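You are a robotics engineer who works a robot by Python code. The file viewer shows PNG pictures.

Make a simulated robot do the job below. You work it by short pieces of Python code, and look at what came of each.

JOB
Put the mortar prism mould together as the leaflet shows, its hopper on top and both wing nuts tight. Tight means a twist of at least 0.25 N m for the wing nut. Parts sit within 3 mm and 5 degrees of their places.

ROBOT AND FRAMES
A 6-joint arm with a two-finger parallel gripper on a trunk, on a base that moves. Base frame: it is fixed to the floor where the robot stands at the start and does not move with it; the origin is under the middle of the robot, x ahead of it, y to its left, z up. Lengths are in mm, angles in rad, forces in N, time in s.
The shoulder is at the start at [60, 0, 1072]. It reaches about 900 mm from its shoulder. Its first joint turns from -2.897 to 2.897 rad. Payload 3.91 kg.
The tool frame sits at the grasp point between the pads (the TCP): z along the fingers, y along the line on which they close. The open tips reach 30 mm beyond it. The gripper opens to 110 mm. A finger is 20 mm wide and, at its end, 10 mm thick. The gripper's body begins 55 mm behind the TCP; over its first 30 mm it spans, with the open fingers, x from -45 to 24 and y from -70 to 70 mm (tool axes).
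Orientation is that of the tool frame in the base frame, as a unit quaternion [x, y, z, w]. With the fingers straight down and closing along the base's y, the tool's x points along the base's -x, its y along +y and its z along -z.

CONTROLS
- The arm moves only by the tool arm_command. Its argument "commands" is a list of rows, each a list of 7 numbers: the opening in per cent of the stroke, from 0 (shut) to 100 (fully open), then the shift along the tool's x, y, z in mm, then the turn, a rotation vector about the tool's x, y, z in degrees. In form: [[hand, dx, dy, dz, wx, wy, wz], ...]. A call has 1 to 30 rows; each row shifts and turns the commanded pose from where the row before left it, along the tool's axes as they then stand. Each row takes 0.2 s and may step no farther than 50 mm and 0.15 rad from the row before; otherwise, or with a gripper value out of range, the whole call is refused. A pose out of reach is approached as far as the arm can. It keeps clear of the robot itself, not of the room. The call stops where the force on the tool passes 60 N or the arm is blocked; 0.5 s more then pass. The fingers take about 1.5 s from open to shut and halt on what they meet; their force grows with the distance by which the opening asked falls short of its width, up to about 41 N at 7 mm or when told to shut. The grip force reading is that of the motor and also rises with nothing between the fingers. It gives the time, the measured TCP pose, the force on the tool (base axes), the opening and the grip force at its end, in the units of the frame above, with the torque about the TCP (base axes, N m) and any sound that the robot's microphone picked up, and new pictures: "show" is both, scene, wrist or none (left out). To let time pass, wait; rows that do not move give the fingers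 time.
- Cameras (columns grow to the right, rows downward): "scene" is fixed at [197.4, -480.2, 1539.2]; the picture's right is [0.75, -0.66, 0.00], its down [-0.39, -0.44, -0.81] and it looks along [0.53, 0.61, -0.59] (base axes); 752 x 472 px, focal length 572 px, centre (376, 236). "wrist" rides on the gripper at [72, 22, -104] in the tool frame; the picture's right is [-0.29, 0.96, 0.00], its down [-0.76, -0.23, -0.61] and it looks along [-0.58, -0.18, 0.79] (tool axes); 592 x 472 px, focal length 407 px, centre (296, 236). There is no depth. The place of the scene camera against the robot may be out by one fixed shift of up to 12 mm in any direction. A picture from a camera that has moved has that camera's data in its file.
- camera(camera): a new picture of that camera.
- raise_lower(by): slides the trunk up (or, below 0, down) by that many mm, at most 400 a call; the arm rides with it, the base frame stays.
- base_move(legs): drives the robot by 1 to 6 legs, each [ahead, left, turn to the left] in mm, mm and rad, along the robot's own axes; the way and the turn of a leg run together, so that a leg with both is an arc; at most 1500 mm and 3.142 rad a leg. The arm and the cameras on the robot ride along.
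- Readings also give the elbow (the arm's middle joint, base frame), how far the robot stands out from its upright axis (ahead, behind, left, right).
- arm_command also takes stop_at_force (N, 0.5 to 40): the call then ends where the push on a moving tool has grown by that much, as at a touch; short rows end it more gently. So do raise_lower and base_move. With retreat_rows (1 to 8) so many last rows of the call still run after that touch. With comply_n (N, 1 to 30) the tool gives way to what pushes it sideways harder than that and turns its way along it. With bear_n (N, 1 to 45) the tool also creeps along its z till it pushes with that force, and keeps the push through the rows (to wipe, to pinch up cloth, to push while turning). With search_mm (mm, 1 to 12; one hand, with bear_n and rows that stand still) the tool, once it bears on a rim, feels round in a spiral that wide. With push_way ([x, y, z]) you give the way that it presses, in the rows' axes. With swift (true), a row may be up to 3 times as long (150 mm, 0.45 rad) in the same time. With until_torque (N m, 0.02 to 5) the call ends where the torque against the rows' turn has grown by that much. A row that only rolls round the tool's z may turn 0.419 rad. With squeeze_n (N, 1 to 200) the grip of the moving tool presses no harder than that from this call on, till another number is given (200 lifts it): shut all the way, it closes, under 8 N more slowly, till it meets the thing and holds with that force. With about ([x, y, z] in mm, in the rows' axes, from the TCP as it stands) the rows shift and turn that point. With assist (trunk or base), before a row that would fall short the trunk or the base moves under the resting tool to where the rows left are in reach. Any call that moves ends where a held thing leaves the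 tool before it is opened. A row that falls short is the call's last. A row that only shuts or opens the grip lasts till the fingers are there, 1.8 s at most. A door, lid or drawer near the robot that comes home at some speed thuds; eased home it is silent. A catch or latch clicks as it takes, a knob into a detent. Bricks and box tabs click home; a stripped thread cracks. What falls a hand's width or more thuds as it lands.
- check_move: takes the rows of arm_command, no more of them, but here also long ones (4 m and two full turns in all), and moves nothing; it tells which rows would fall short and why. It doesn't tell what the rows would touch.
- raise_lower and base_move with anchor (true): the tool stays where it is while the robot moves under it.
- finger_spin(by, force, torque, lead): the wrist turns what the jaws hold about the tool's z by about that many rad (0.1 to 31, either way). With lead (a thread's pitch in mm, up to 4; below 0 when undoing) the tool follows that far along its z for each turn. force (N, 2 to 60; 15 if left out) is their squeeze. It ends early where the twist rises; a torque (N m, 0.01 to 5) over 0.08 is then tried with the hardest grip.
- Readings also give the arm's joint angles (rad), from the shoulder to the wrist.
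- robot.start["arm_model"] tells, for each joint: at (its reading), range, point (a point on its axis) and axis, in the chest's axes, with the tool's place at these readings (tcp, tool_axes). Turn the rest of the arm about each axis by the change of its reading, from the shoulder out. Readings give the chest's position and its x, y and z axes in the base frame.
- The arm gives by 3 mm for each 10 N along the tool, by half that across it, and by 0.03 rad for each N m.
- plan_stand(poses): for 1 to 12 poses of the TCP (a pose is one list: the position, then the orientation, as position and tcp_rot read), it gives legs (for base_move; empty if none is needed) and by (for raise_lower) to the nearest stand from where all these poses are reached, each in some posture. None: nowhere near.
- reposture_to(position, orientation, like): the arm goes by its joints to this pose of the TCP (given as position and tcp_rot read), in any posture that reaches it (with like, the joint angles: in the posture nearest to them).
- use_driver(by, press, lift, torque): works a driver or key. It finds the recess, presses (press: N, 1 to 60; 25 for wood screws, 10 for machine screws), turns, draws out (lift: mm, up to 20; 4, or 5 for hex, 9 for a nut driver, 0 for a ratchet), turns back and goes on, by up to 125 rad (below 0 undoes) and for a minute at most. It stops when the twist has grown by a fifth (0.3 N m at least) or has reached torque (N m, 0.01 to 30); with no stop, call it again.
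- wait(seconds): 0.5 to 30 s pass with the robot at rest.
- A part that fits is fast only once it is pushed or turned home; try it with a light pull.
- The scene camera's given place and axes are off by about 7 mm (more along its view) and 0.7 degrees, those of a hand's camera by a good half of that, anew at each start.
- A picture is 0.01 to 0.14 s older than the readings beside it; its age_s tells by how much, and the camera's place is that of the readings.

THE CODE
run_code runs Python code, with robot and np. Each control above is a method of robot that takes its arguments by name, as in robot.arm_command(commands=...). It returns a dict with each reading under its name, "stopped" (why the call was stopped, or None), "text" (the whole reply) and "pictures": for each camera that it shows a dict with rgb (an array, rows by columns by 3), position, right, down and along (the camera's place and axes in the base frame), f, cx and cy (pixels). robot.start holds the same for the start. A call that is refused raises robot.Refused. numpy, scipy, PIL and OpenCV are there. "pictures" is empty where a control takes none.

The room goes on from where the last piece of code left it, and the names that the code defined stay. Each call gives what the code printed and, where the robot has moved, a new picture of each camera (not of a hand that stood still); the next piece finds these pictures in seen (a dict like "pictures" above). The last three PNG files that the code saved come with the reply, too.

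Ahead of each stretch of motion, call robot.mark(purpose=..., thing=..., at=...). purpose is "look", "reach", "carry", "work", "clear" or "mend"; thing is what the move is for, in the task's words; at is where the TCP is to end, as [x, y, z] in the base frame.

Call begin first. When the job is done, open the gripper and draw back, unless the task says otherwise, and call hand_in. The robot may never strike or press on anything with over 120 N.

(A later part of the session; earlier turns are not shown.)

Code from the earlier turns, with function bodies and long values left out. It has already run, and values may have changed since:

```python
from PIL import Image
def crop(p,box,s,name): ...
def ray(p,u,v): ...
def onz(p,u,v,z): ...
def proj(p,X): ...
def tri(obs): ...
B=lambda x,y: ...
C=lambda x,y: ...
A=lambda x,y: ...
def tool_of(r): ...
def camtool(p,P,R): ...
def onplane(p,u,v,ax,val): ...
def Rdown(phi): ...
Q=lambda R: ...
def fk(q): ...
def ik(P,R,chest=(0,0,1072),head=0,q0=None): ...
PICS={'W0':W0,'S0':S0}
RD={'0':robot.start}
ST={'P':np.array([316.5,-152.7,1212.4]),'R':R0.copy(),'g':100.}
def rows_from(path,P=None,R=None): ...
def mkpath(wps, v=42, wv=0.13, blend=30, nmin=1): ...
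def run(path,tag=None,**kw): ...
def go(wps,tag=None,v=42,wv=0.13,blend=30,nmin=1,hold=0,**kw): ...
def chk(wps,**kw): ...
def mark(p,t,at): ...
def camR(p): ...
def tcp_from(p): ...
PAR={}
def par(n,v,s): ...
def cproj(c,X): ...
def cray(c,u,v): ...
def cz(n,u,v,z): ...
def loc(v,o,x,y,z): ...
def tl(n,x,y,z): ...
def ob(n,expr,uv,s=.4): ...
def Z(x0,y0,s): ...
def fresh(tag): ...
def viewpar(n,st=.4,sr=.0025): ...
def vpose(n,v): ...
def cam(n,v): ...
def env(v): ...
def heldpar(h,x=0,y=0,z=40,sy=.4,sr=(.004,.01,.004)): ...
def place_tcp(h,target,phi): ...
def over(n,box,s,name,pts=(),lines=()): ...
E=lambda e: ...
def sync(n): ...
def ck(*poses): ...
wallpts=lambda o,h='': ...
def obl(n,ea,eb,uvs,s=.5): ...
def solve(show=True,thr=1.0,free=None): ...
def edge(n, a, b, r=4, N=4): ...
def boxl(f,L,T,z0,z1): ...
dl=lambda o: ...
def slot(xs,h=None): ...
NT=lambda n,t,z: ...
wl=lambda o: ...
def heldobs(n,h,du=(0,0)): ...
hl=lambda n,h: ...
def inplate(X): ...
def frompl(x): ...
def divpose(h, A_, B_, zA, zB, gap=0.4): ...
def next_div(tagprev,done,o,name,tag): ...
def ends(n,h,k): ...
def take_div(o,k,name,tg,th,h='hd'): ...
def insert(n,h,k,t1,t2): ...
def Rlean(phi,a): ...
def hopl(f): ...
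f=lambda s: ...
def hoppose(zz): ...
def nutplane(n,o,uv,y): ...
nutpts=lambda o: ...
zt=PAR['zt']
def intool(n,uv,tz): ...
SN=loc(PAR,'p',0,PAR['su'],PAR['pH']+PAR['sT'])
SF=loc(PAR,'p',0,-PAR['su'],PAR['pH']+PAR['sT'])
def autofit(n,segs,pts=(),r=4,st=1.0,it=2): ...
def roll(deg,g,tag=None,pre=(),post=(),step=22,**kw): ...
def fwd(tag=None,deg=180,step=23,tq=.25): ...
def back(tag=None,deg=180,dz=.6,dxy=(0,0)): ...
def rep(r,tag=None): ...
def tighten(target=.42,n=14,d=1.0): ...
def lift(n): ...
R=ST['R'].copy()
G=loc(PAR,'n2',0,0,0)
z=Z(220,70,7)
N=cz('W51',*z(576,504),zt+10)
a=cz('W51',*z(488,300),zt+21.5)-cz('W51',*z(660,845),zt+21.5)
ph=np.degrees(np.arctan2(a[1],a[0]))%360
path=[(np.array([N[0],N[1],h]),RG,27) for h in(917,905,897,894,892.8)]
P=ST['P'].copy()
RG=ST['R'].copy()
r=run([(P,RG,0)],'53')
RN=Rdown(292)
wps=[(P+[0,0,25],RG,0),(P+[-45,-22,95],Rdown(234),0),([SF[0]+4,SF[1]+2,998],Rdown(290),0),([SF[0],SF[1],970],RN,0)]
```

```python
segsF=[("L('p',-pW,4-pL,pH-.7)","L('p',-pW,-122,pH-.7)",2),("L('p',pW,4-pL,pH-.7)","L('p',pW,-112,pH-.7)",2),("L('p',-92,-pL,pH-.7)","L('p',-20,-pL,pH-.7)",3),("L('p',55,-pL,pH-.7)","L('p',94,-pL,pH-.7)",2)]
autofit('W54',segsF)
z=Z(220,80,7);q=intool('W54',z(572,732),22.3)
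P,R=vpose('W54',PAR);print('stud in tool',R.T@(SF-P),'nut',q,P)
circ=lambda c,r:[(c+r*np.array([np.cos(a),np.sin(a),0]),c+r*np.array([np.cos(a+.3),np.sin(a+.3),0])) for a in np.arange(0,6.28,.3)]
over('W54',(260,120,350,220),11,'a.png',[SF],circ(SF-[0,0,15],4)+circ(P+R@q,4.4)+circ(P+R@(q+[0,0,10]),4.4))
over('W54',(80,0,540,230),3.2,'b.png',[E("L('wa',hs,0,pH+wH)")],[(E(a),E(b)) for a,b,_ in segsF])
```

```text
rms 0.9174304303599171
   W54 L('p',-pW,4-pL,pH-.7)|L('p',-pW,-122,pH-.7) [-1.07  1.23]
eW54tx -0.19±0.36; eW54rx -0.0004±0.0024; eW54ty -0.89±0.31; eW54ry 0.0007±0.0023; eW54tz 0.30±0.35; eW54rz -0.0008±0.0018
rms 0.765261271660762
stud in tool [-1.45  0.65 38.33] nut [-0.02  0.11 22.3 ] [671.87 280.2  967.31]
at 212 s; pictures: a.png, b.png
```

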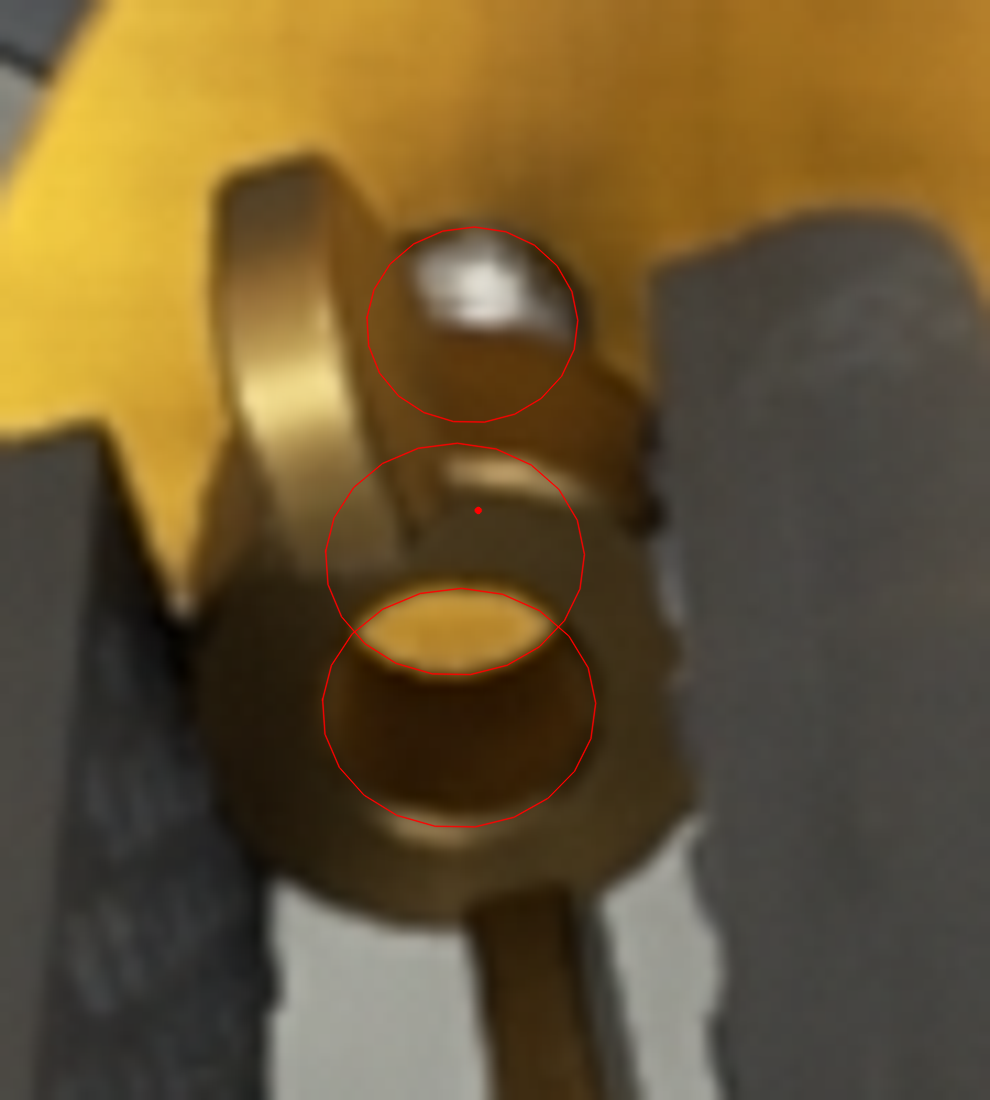

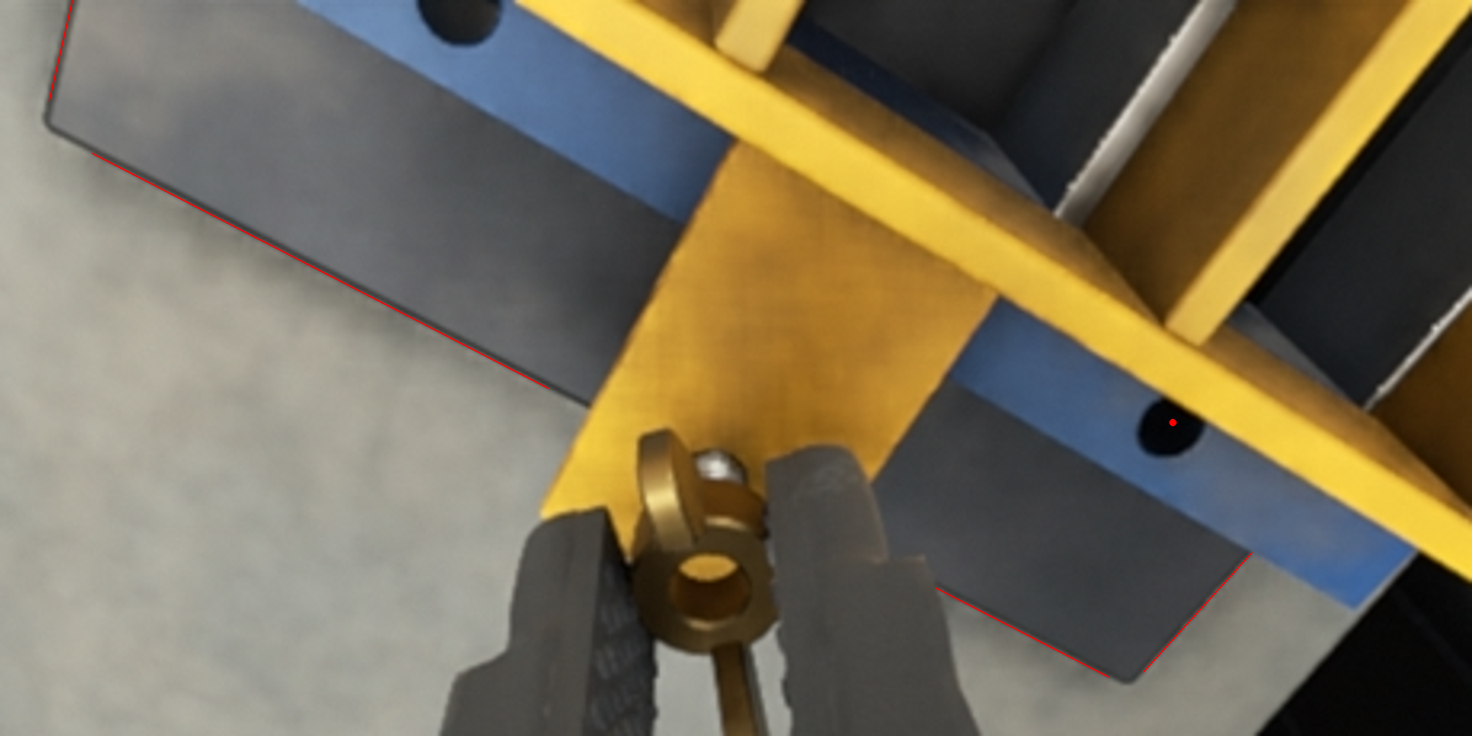

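```python
sync('W54');RN=ST['R'].copy();c=SF-RN@(q+[0,0,10]);print(c)
path=[(np.array([c[0],c[1],h]),RN,0) for h in(965,963,962,961,960,959,957,955,953,951,949,947.5)]
r=run(path,'55',stop_at_force=6);fresh('55')
autofit('W55',segsF[1:])
P,R=vpose('W55',PAR);print('stud in tool',R.T@(SF-P),P)
over('W55',(220,100,380,260),6,'a.png',[SF])
```

```text
sync [671.87 280.2  967.31]
[670.85 281.3  961.27]
55 t 214.1 stop stopped in row 10: the force on the tool changed by as much as was asked; the commanded pose now lies on the row's line, as far along as the tool got P [669.9 283.3 954.2] phi 291.9 zax [ 2. -4.] F [-1.9, 1.1, 1.3] T [0.04, 0.06, -0.01] op 16.5
tcp [671.43 281.83 953.3 ] phi 291.75 z [ 1.77 -3.89]
rms 0.10341190978044476
eW55tx -0.65±0.52; eW55rx -0.0002±0.0024; eW55ty -0.61±0.56; eW55ry 0.0006±0.0023; eW55tz -0.09±0.80; eW55rz -0.0004±0.0017
rms 0.11441080623934459
stud in tool [ 0.02  0.   24.24] [670.79 281.22 953.21]
at 214 s; pictures: scene, wrist, a.png
```

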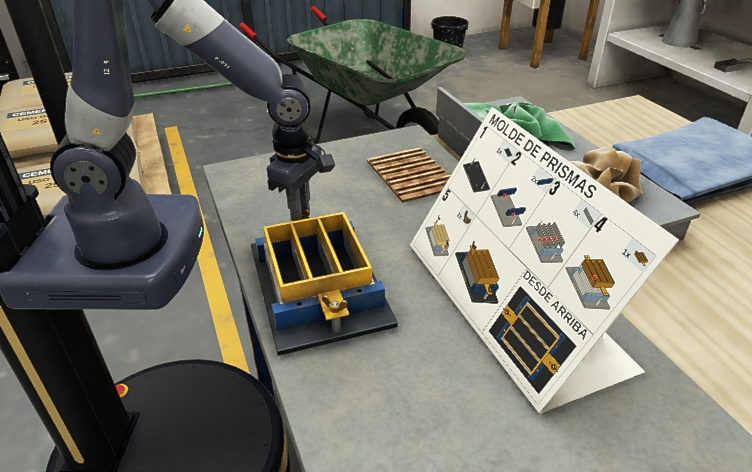

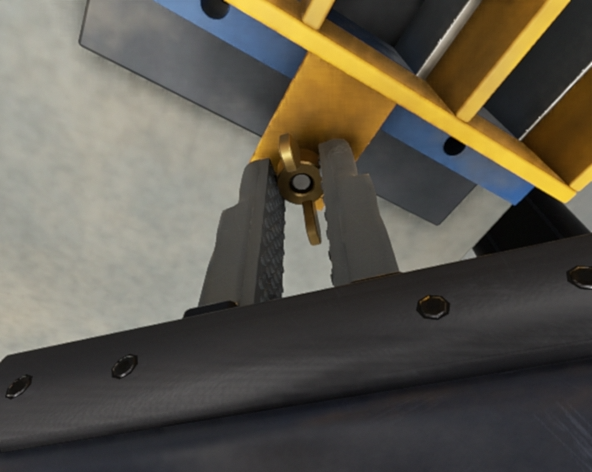

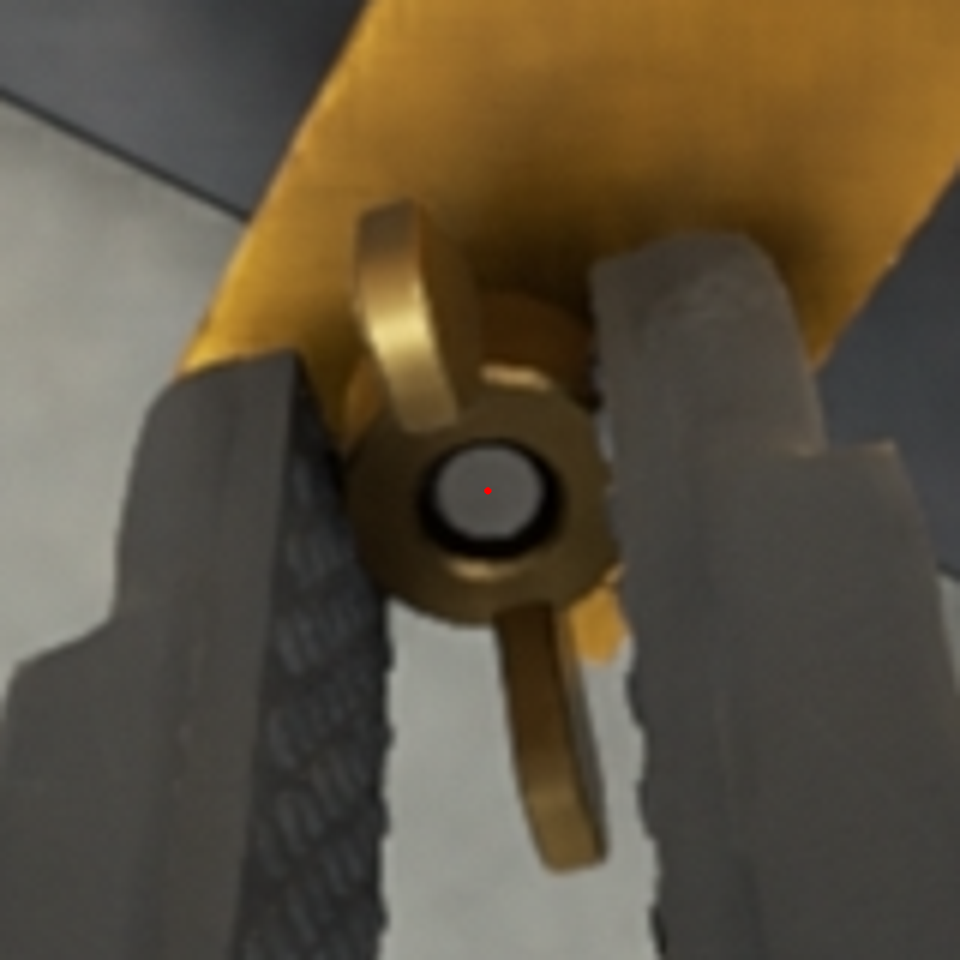

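```python
print(RD['55']['joint angles'])
mark('work','second wing nut',[SF[0],SF[1],948])
r=roll(303,0,'56',step=18,bear_n=4,until_torque=.3)
assert not r['stopped']
r=back('57',dz=-.6)
for i in range(5):
    r=fwd()
    if r['stopped'] or abs(r['wrist_torque'][2])>.13 or np.linalg.norm(r['ft_force'])>12: break
    r=back()
    if r['stopped']: break
fresh('58');crop(PICS['W58'],(200,90,400,270),5,'a.png');print(lift('S58'))
```

```text
[-0.154, 0.405, 0.0, 1.951, 0.0, 0.782, -2.532]
56 t 218.0 stop None P [671.3 282.5 951.3] phi 348.7 zax [4. 2.] F [-0.2, 1.8, 3.6] T [0.0, 0.01, 0.08] op 16.5
   J6 2.751
57 t 221.8 stop None P [671.8 282.3 951.3] phi 169.3 zax [ 6. -3.] F [-0.6, 0.1, -0.3] T [-0.01, -0.01, -0.02] op 50.9
   J6 -0.398
None t 224.4 stop None P [670.8 281.6 952.4] phi 349.1 zax [ 4. -2.] F [-2.8, 2.1, 2.0] T [-0.06, 0.06, 0.05] op 16.7
   J6 2.747
None t 228.1 stop None P [670.9 282.2 951.3] phi 169.3 zax [8. 1.] F [-0.2, -0.4, -1.4] T [-0.02, 0.04, 0.0] op 50.7
   J6 -0.4
None t 230.7 stop None P [670.1 283.1 951.4] phi 349.0 zax [4. 2.] F [-5.2, 2.0, 0.4] T [-0.1, 0.1, 0.06] op 16.7
   J6 2.745
None t 234.2 stop None P [672.1 282.4 950.7] phi 169.2 zax [12. -5.] F [0.3, -0.7, -0.1] T [0.0, 0.02, 0.01] op 50.7
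   J6 -0.393
None t 237.1 stop None P [670.6 282.5 949.4] phi 349.0 zax [ 4. -0.] F [-2.3, 3.8, -0.3] T [-0.01, -0.01, 0.02] op 16.8
   J6 2.745
None t 240.2 stop None P [671.7 281.7 950.5] phi 169.2 zax [12.  3.] F [0.2, -0.2, 0.5] T [0.02, 0.0, 0.03] op 50.8
   J6 -0.407
None t 243.1 stop None P [670.4 282.9 948.4] phi 349.1 zax [ 4. -0.] F [-2.1, 1.5, -0.6] T [-0.04, 0.19, 0.04] op 16.6
   J6 2.745
None t 245.8 stop None P [670.  282.  950.4] phi 169.3 zax [10.  1.] F [0.2, -0.3, 0.5] T [-0.03, -0.03, 0.0] op 50.7
   J6 -0.403
None t 248.7 stop None P [669.8 282.5 950.1] phi 349.0 zax [4. 2.] F [-2.8, 2.1, 0.4] T [-0.03, 0.18, 0.1] op 16.8
   J6 2.744
None t 251.5 stop None P [670.4 282.3 949.9] phi 169.2 zax [10.  1.] F [-0.8, -1.0, 0.1] T [0.03, 0.01, 0.02] op 50.7
   J6 -0.405
tcp [670.74 282.15 950.83] phi 169.14 z [9.81 0.87]
0.05474702964321317
at 251 s; pictures: scene, wrist, a.png
```

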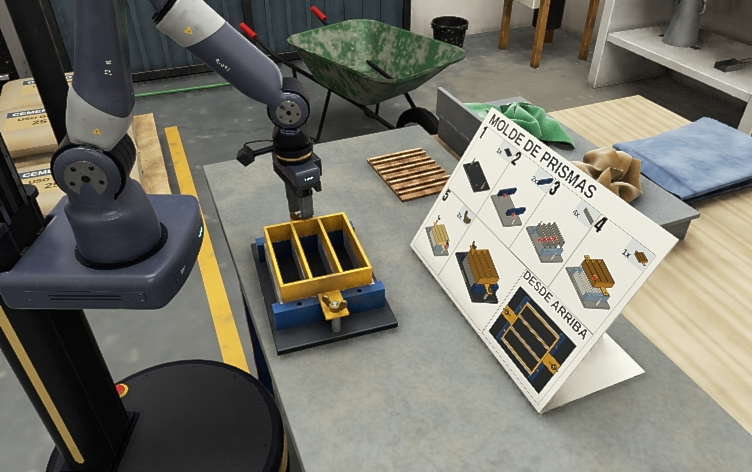

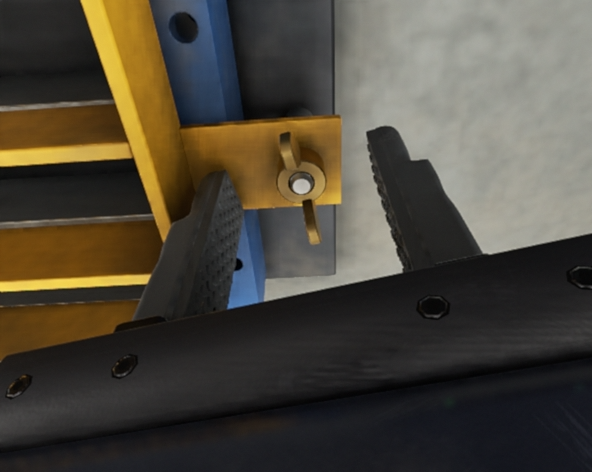

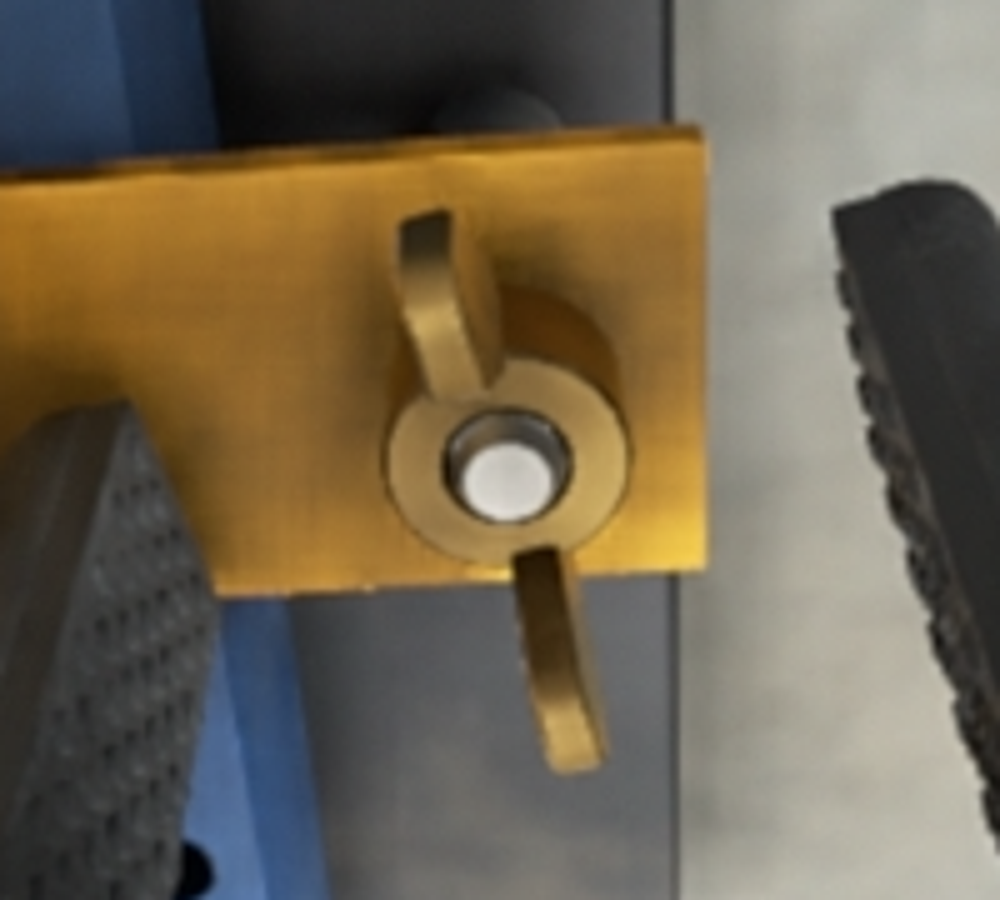

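```python
for i in range(3):
    r=fwd(step=15 if i<1 else 7,tq=.2)
    if r['stopped'] or abs(r['wrist_torque'][2])>.18 or np.linalg.norm(r['ft_force'])>12 or i==1: break
    r=back(dz=.8)
    if r['stopped']: break
fresh('59');crop(PICS['W59'],(200,90,400,270),4,'a.png');print(lift('S59'))
Image.fromarray(np.hstack([np.array(crop(PICS[n],(255,205,395,340),5.5,'b.png')) for n in('S51','S59')])).save('b.png')
```

```text
None t 255.0 stop None P [670.1 283.4 948.8] phi 349.1 zax [4. 2.] F [-4.2, -0.2, 0.5] T [0.12, 0.12, 0.04] op 16.5
   J6 2.749
None t 257.7 stop None P [669.9 281.  949. ] phi 169.6 zax [10. -3.] F [-0.5, 0.3, -0.5] T [0.0, -0.01, 0.01] op 51.0
   J6 -0.408
None t 261.6 stop stopped in row 13: the torque grew by the amount asked; the commanded pose is now the measured one P [671.5 282.2 947.8] phi 90.8 zax [ 4. -1.] F [-2.1, -0.7, 1.1] T [0.07, 0.12, -0.13] op 16.5
   J6 0.97
tcp [670.97 282.85 948.62] phi 90.84 z [ 4.93 -0.34]
0.005185706652983378
at 262 s; pictures: scene, wrist, a.png, b.png
```

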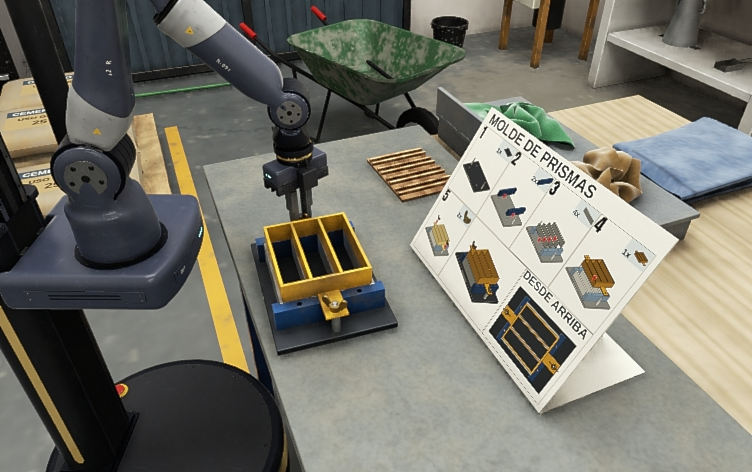

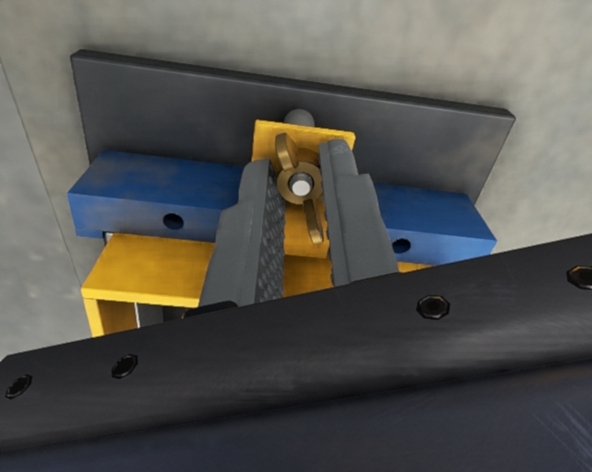

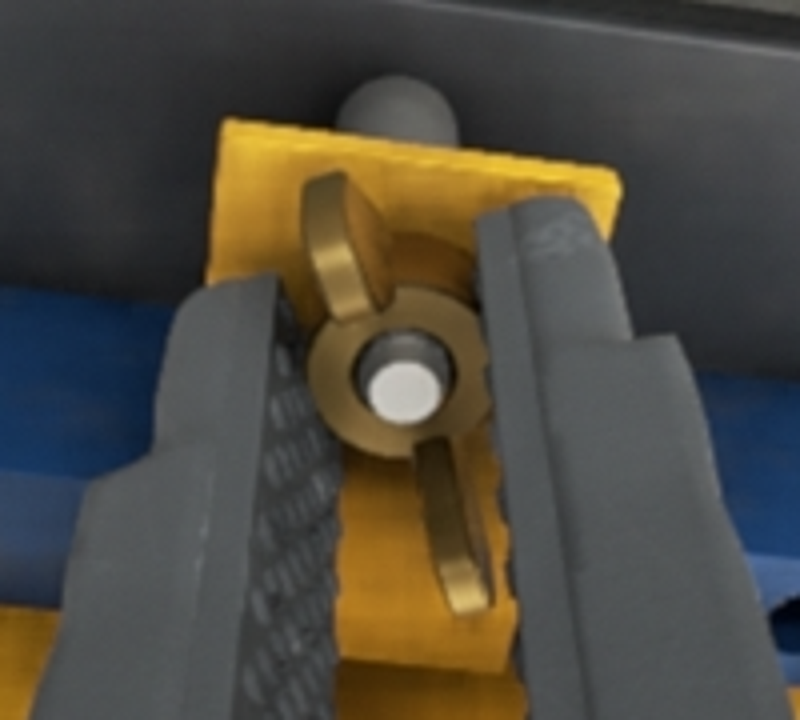

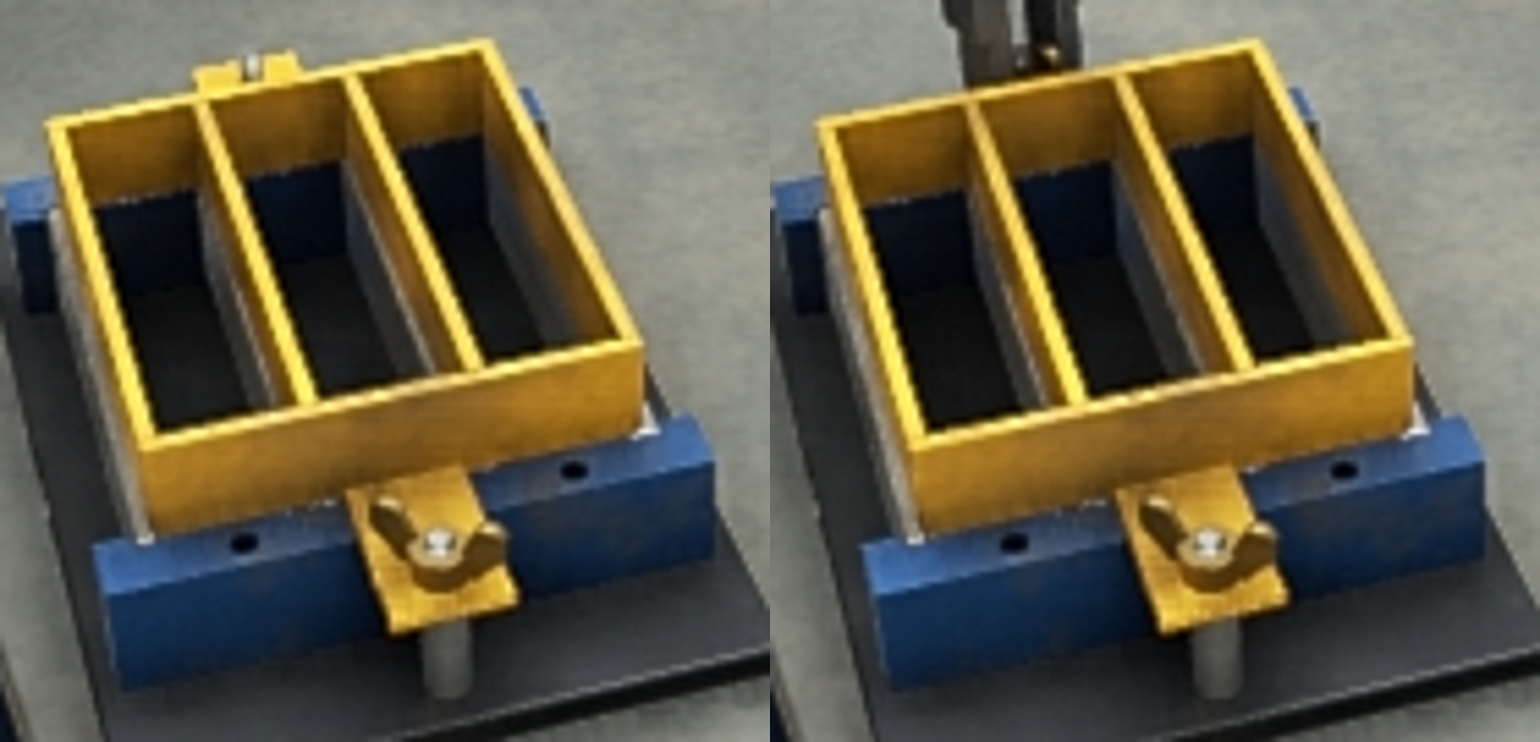

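```python
def tighten(target=.42,n=8,d=2.0):
    last=None
    for i in range(n):
        r=roll(d,0,post=[[0]*7]*2,step=2)
        t=r['wrist_torque'][2]
        if t>=target or r['stopped']: break
        k=.2 if last is None else max((t-last)/d,.04);last=t
        d=float(np.clip((target+.04-t)/k,.6,3))
    return r
r=tighten(n=6)
fresh('60');crop(PICS['W60'],(200,90,400,270),4,'a.png')
```

```text
None t 262.3 stop None P [671.6 282.  947.8] phi 89.5 zax [ 1. -4.] F [-3.7, -1.1, 0.2] T [-0.03, 0.01, 0.11] op 16.5
    {'mean force': [-3.14, -1.03, 0.51]}
   J6 0.997
None t 263.0 stop None P [671.4 282.  947.8] phi 87.7 zax [6. 3.] F [-0.4, -1.8, 0.8] T [-0.05, 0.04, 0.08] op 16.4
    {'mean force': [-0.26, -1.67, 0.67]}
   J6 1.019
None t 263.9 stop None P [671.4 282.3 947.8] phi 84.6 zax [ 5. -6.] F [-2.1, -0.4, 1.4] T [-0.01, 0.06, 0.09] op 16.6
    {'mean force': [-1.84, -0.1, 1.42]}
   J6 1.084
None t 264.8 stop None P [671.4 282.2 947.7] phi 81.6 zax [4. 1.] F [-2.6, -0.9, -0.2] T [0.0, 0.05, 0.05] op 16.4
    {'mean force': [-2.7, -0.5, 0.87]}
   J6 1.134
None t 265.7 stop None P [671.3 282.4 947.7] phi 78.4 zax [ 7. -2.] F [-2.2, -0.3, 1.4] T [0.02, 0.13, 0.01] op 16.1
    {'mean force': [-2.54, -0.19, 1.19]}
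   J6 1.189
None t 266.6 stop None P [671.4 282.4 947.7] phi 75.6 zax [4. 1.] F [-2.7, 0.2, 0.2] T [0.01, 0.04, -0.05] op 15.9
    {'mean force': [-1.81, -0.14, -0.04]}
   J6 1.236
tcp [671.12 282.64 947.47] phi 75.60 z [4.74 0.8 ]
at 267 s; pictures: scene, wrist, a.png
```

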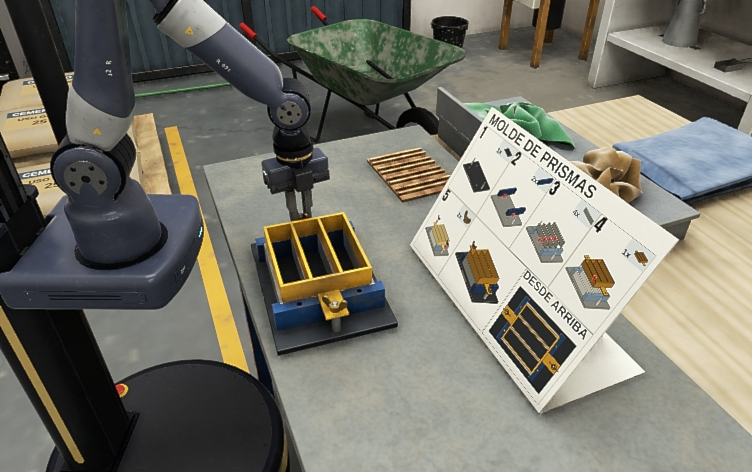

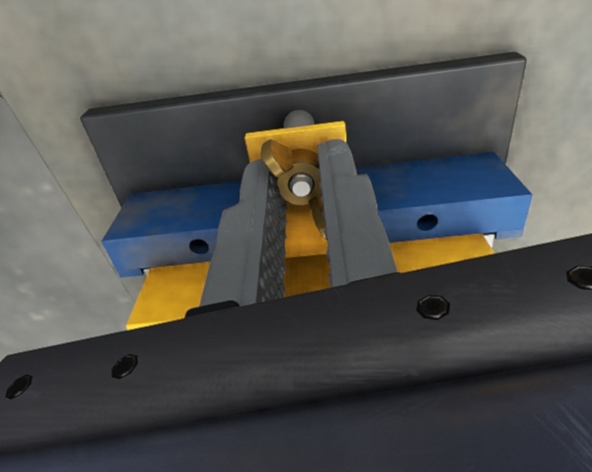

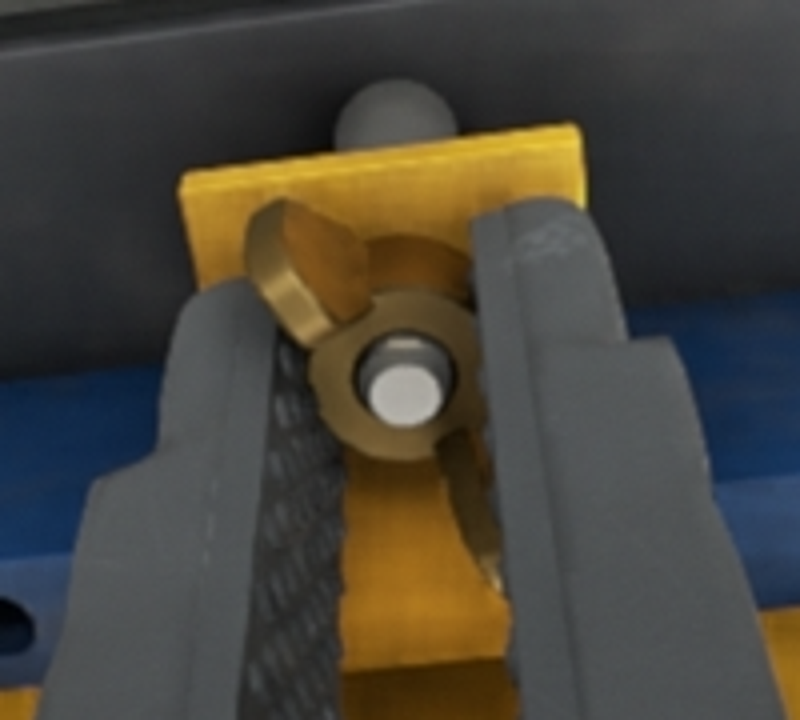

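```python
def tighten(target=.42,n=8,d=1.5,dmax=2):
    last=None
    for i in range(n):
        r=roll(d,0,post=[[0]*7]*2,step=2)
        t=r['wrist_torque'][2]
        if t>=target or r['stopped']: break
        k=.2 if last is None else max((t-last)/d,.04);last=t
        d=float(np.clip((target+.06-t)/k,.7,dmax))
    return r
r=tighten(n=7)
fresh('61');crop(PICS['W61'],(200,90,400,270),4,'a.png')
```

```text
None t 267.3 stop None P [671.5 282.5 947.7] phi 74.2 zax [ 1. -2.] F [-3.7, -0.2, 1.2] T [0.0, 0.08, 0.03] op 15.8
    {'mean force': [-2.63, 0.04, 0.65]}
   J6 1.264
None t 268.0 stop None P [671.4 282.6 947.7] phi 72.2 zax [ 6. -1.] F [-2.3, -1.0, 1.3] T [0.03, 0.14, 0.04] op 15.9
    {'mean force': [-2.49, -0.26, 0.69]}
   J6 1.297
None t 268.7 stop None P [671.4 282.4 947.7] phi 70.4 zax [ 4. -2.] F [-0.4, 1.3, 0.7] T [-0.01, 0.05, 0.14] op 15.9
    {'mean force': [-0.56, 1.11, 1.06]}
   J6 1.326
None t 269.4 stop None P [671.4 282.4 947.7] phi 68.6 zax [0. 0.] F [-2.9, 0.1, 1.1] T [-0.03, -0.03, 0.15] op 15.9
    {'mean force': [-2.27, 0.2, 0.81]}
   J6 1.361
None t 270.1 stop None P [671.3 282.3 947.6] phi 66.3 zax [4. 1.] F [-2.2, -0.1, 1.0] T [-0.09, 0.03, 0.2] op 15.9
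    {'mean force': [-2.48, -0.71, 1.03]}
   J6 1.391
None t 270.8 stop None P [671.3 282.4 947.6] phi 64.5 zax [4. 0.] F [-1.8, -0.7, 0.4] T [-0.1, 0.01, 0.27] op 15.9
    {'mean force': [-2.33, -0.33, 1.47]}
   J6 1.429
None t 271.5 stop None P [671.3 282.3 947.6] phi 62.5 zax [5. 3.] F [-2.6, -1.4, -0.4] T [-0.06, 0.11, 0.24] op 15.9
    {'mean force': [-2.37, -0.42, 0.74]}
   J6 1.457
tcp [671.66 282.46 948.4 ] phi 62.45 z [6.78 4.65]
at 272 s; pictures: scene, wrist, a.png
```

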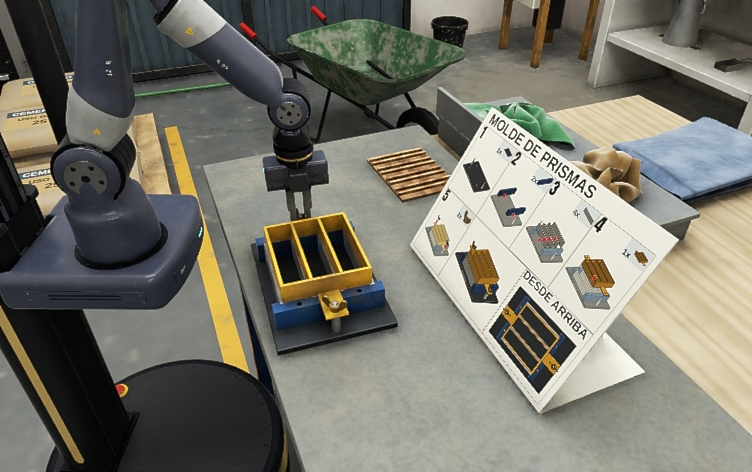

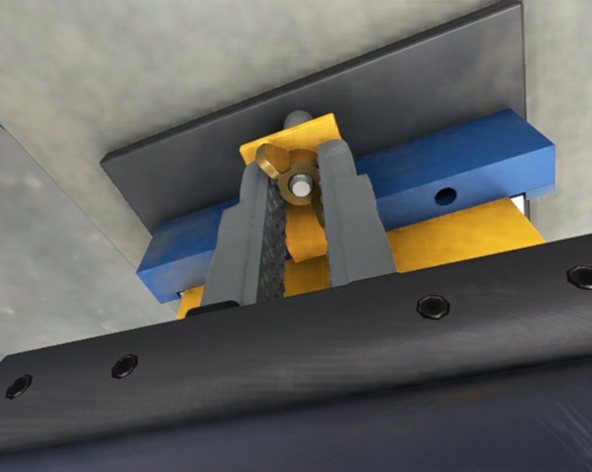

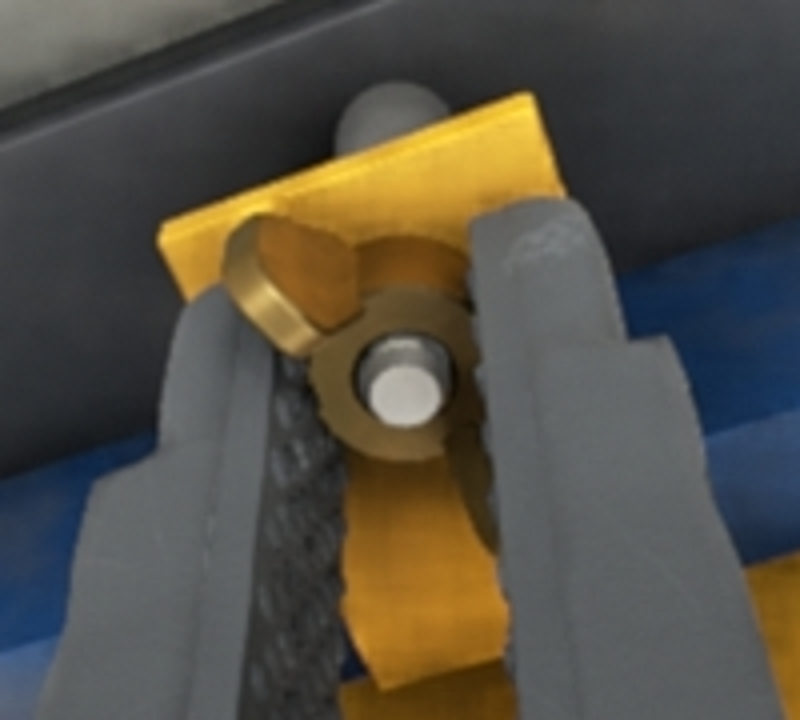

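```python
for i in range(5):
    r=roll(5,0,post=[[0]*7]*2,step=1.7)
    if r['wrist_torque'][2]>=.42 or r['stopped']: break
fresh('62');crop(PICS['W62'],(200,90,400,270),4,'a.png')
Image.fromarray(np.hstack([np.array(crop(PICS[n],(255,205,395,340),5.5,'b.png')) for n in('S51','S62')])).save('b.png')
```

```text
None t 272.6 stop None P [671.4 282.5 947.6] phi 57.8 zax [ 3. -1.] F [-1.7, -1.0, 0.7] T [-0.13, 0.03, 0.18] op 15.9
    {'mean force': [-2.35, -0.35, 0.16]}
   J6 1.548
None t 273.7 stop None P [671.4 282.6 947.6] phi 52.6 zax [ 3. -1.] F [-2.3, -1.6, 0.2] T [-0.02, 0.06, 0.38] op 16.0
    {'mean force': [-2.78, -0.35, 0.3]}
   J6 1.637
None t 275.2 stop None P [670.7 282.8 949. ] phi 47.5 zax [9. 4.] F [0.0, 2.3, 0.7] T [-0.04, -0.02, 0.25] op 16.3
    {'mean force': [-0.36, 1.82, 0.23]}
   J6 1.719
None t 276.3 stop None P [670.7 282.7 949. ] phi 42.7 zax [6. 2.] F [-0.7, 1.9, 0.4] T [0.13, 0.03, 0.36] op 16.4
    {'mean force': [-0.26, 2.27, -0.06]}
   J6 1.805
None t 277.4 stop None P [670.6 282.7 949. ] phi 37.7 zax [4. 1.] F [-0.9, 2.3, 0.0] T [-0.24, 0.05, 0.42] op 16.4
    {'mean force': [-0.21, 2.01, 0.65]}
   J6 1.892
tcp [671.51 282.63 947.34] phi 37.60 z [7.09 2.39]
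at 277 s; pictures: scene, wrist, a.png, b.png
```

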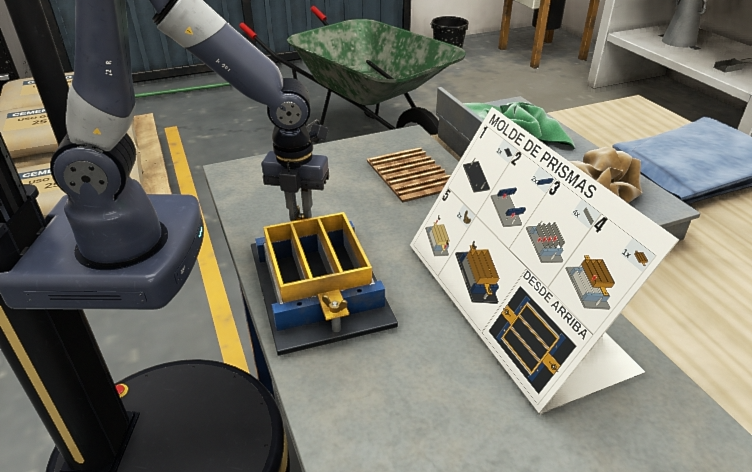

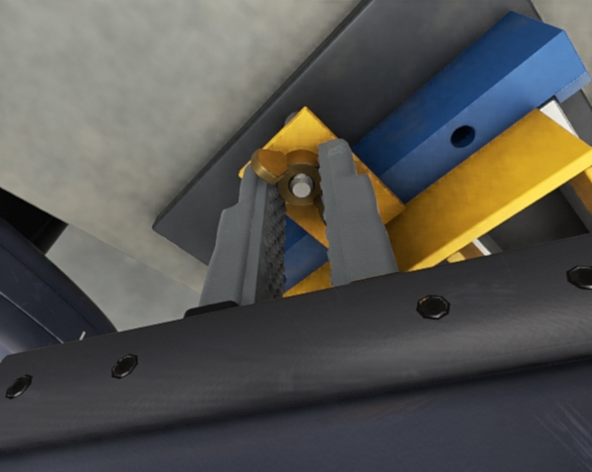

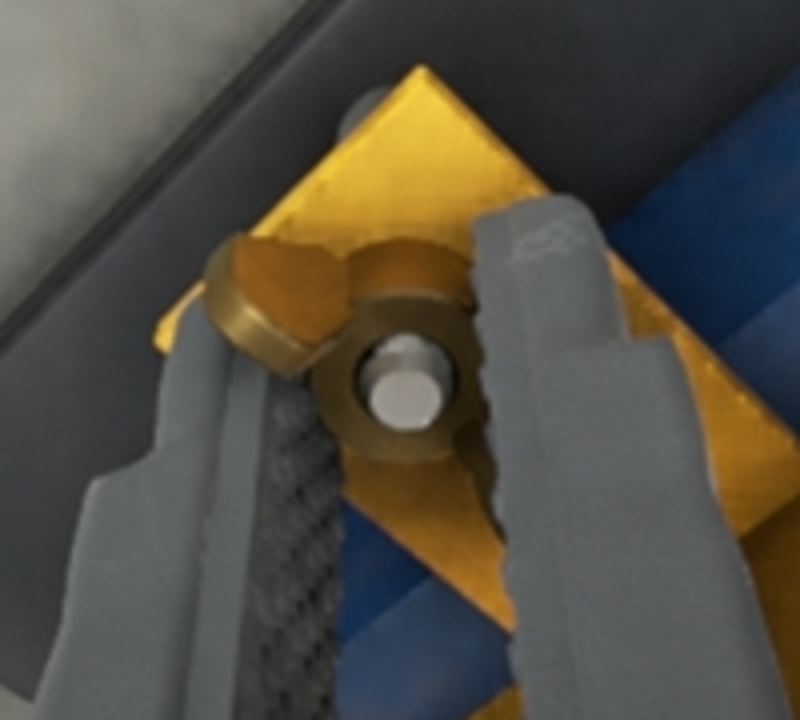

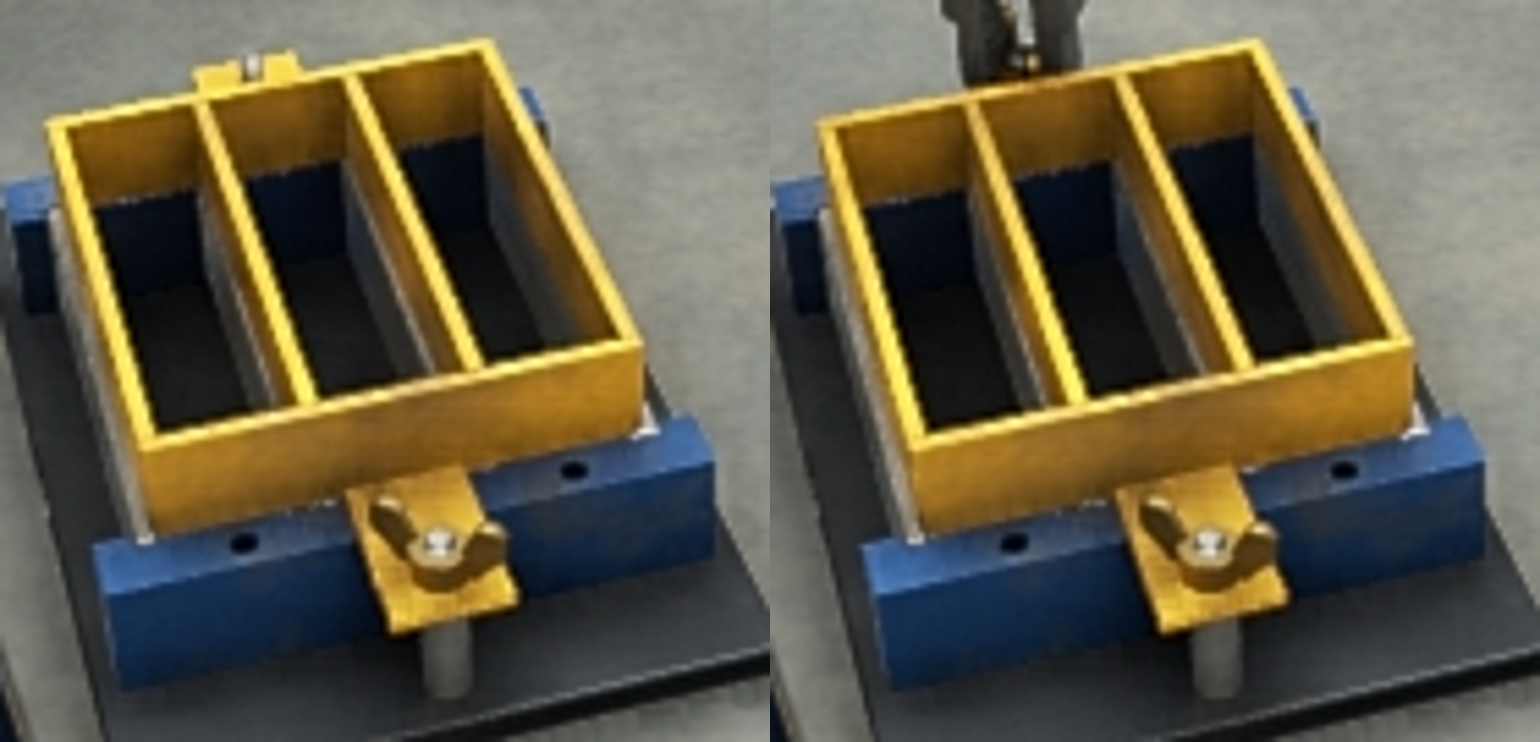

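```python
for i in range(3):
    r=roll(3,0,post=[[0]*7]*2,step=1)
    if r['wrist_torque'][2]>=.48 or r['stopped']: break
fresh('63');crop(PICS['W63'],(200,90,400,270),4,'a.png')
zt=PAR['zt']
def wingdir(n,a,b,z):
    d=cz(n,*a,z)-cz(n,*b,z);return np.degrees(np.arctan2(d[1],d[0]))%180
z=Z(245,200,7);print('nut1 wings',wingdir('S51',z(566,678),z(697,712),936))
```

```text
None t 278.5 stop None P [670.6 282.7 949. ] phi 35.0 zax [6. 2.] F [2.0, 5.0, 0.6] T [0.0, 0.1, 0.66] op 16.5
    {'mean force': [1.54, 4.28, 0.2]}
   J6 1.937
tcp [671.64 281.62 947.34] phi 34.87 z [8.22 3.47]
nut1 wings 118.10177962897939
at 279 s; pictures: scene, wrist, a.png
```

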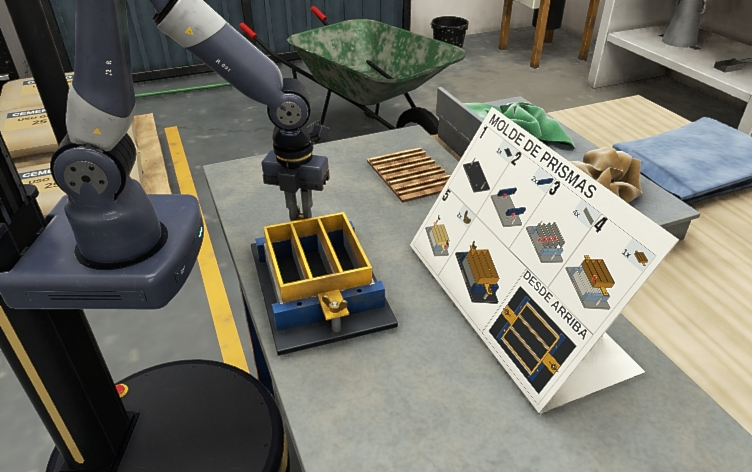

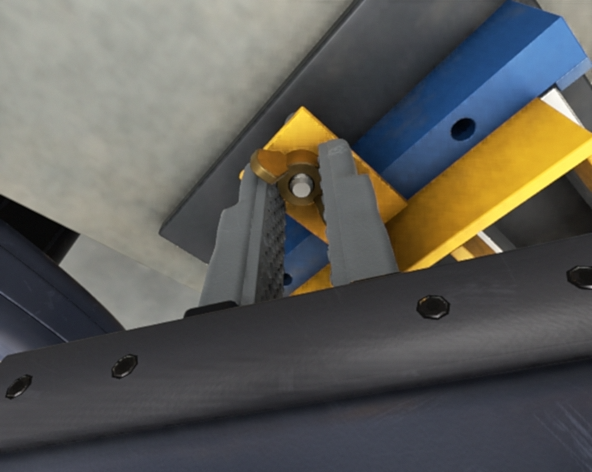

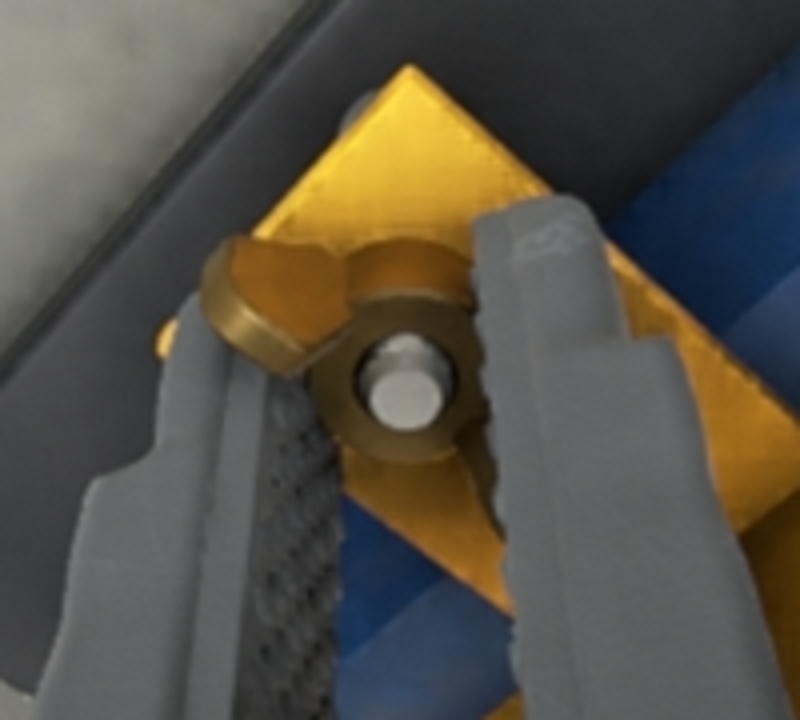

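```python
print(r['text'][-200:])
ST['P'],ST['R']=tcp_from(PICS['W63']);P=ST['P'].copy();R=ST['R'].copy()
mark('clear','second wing nut',P+[0,0,35])
run([(P,R,34),(P+[0,0,12],R,34),(P+[0,0,35],R,34)])
RN=Rdown(99)
mark('reach','first wing nut',[SN[0],SN[1],948.3])
go([(P+[-8,-20,55],Rdown(40),34),([SN[0]+6,SN[1]+14,1002],RN,34),([SN[0],SN[1],975],RN,34)],'64',blend=20,hold=1);fresh('64')
over('W64',(200,70,400,250),5,'a.png',[SN])
```

```text
506.2, -0.73]
stands out: [450.0, 296.0, 296.0, 296.0]
chest position: [348.1, 504.9, 1072.6]
chest axes: [[0.7435, -0.6687, -0.0004], [0.6687, 0.7435, -0.0009], [0.0009, 0.0004, 1.0]]
stops so far: 1
None t 281.4 stop None P [669.2 283.  981.7] phi 34.1 zax [ 9. -3.] F [0.8, -0.1, 0.3] T [0.01, 0.0, 0.0] op 37.6
64 t 284.7 stop None P [565.4  49.7 976.3] phi 98.2 zax [0. 0.] F [-0.3, 0.3, 0.5] T [0.0, 0.01, -0.01] op 37.6
tcp [566.2   49.42 976.57] phi 98.00 z [-0.05  0.45]
at 285 s; pictures: scene, wrist, a.png
```

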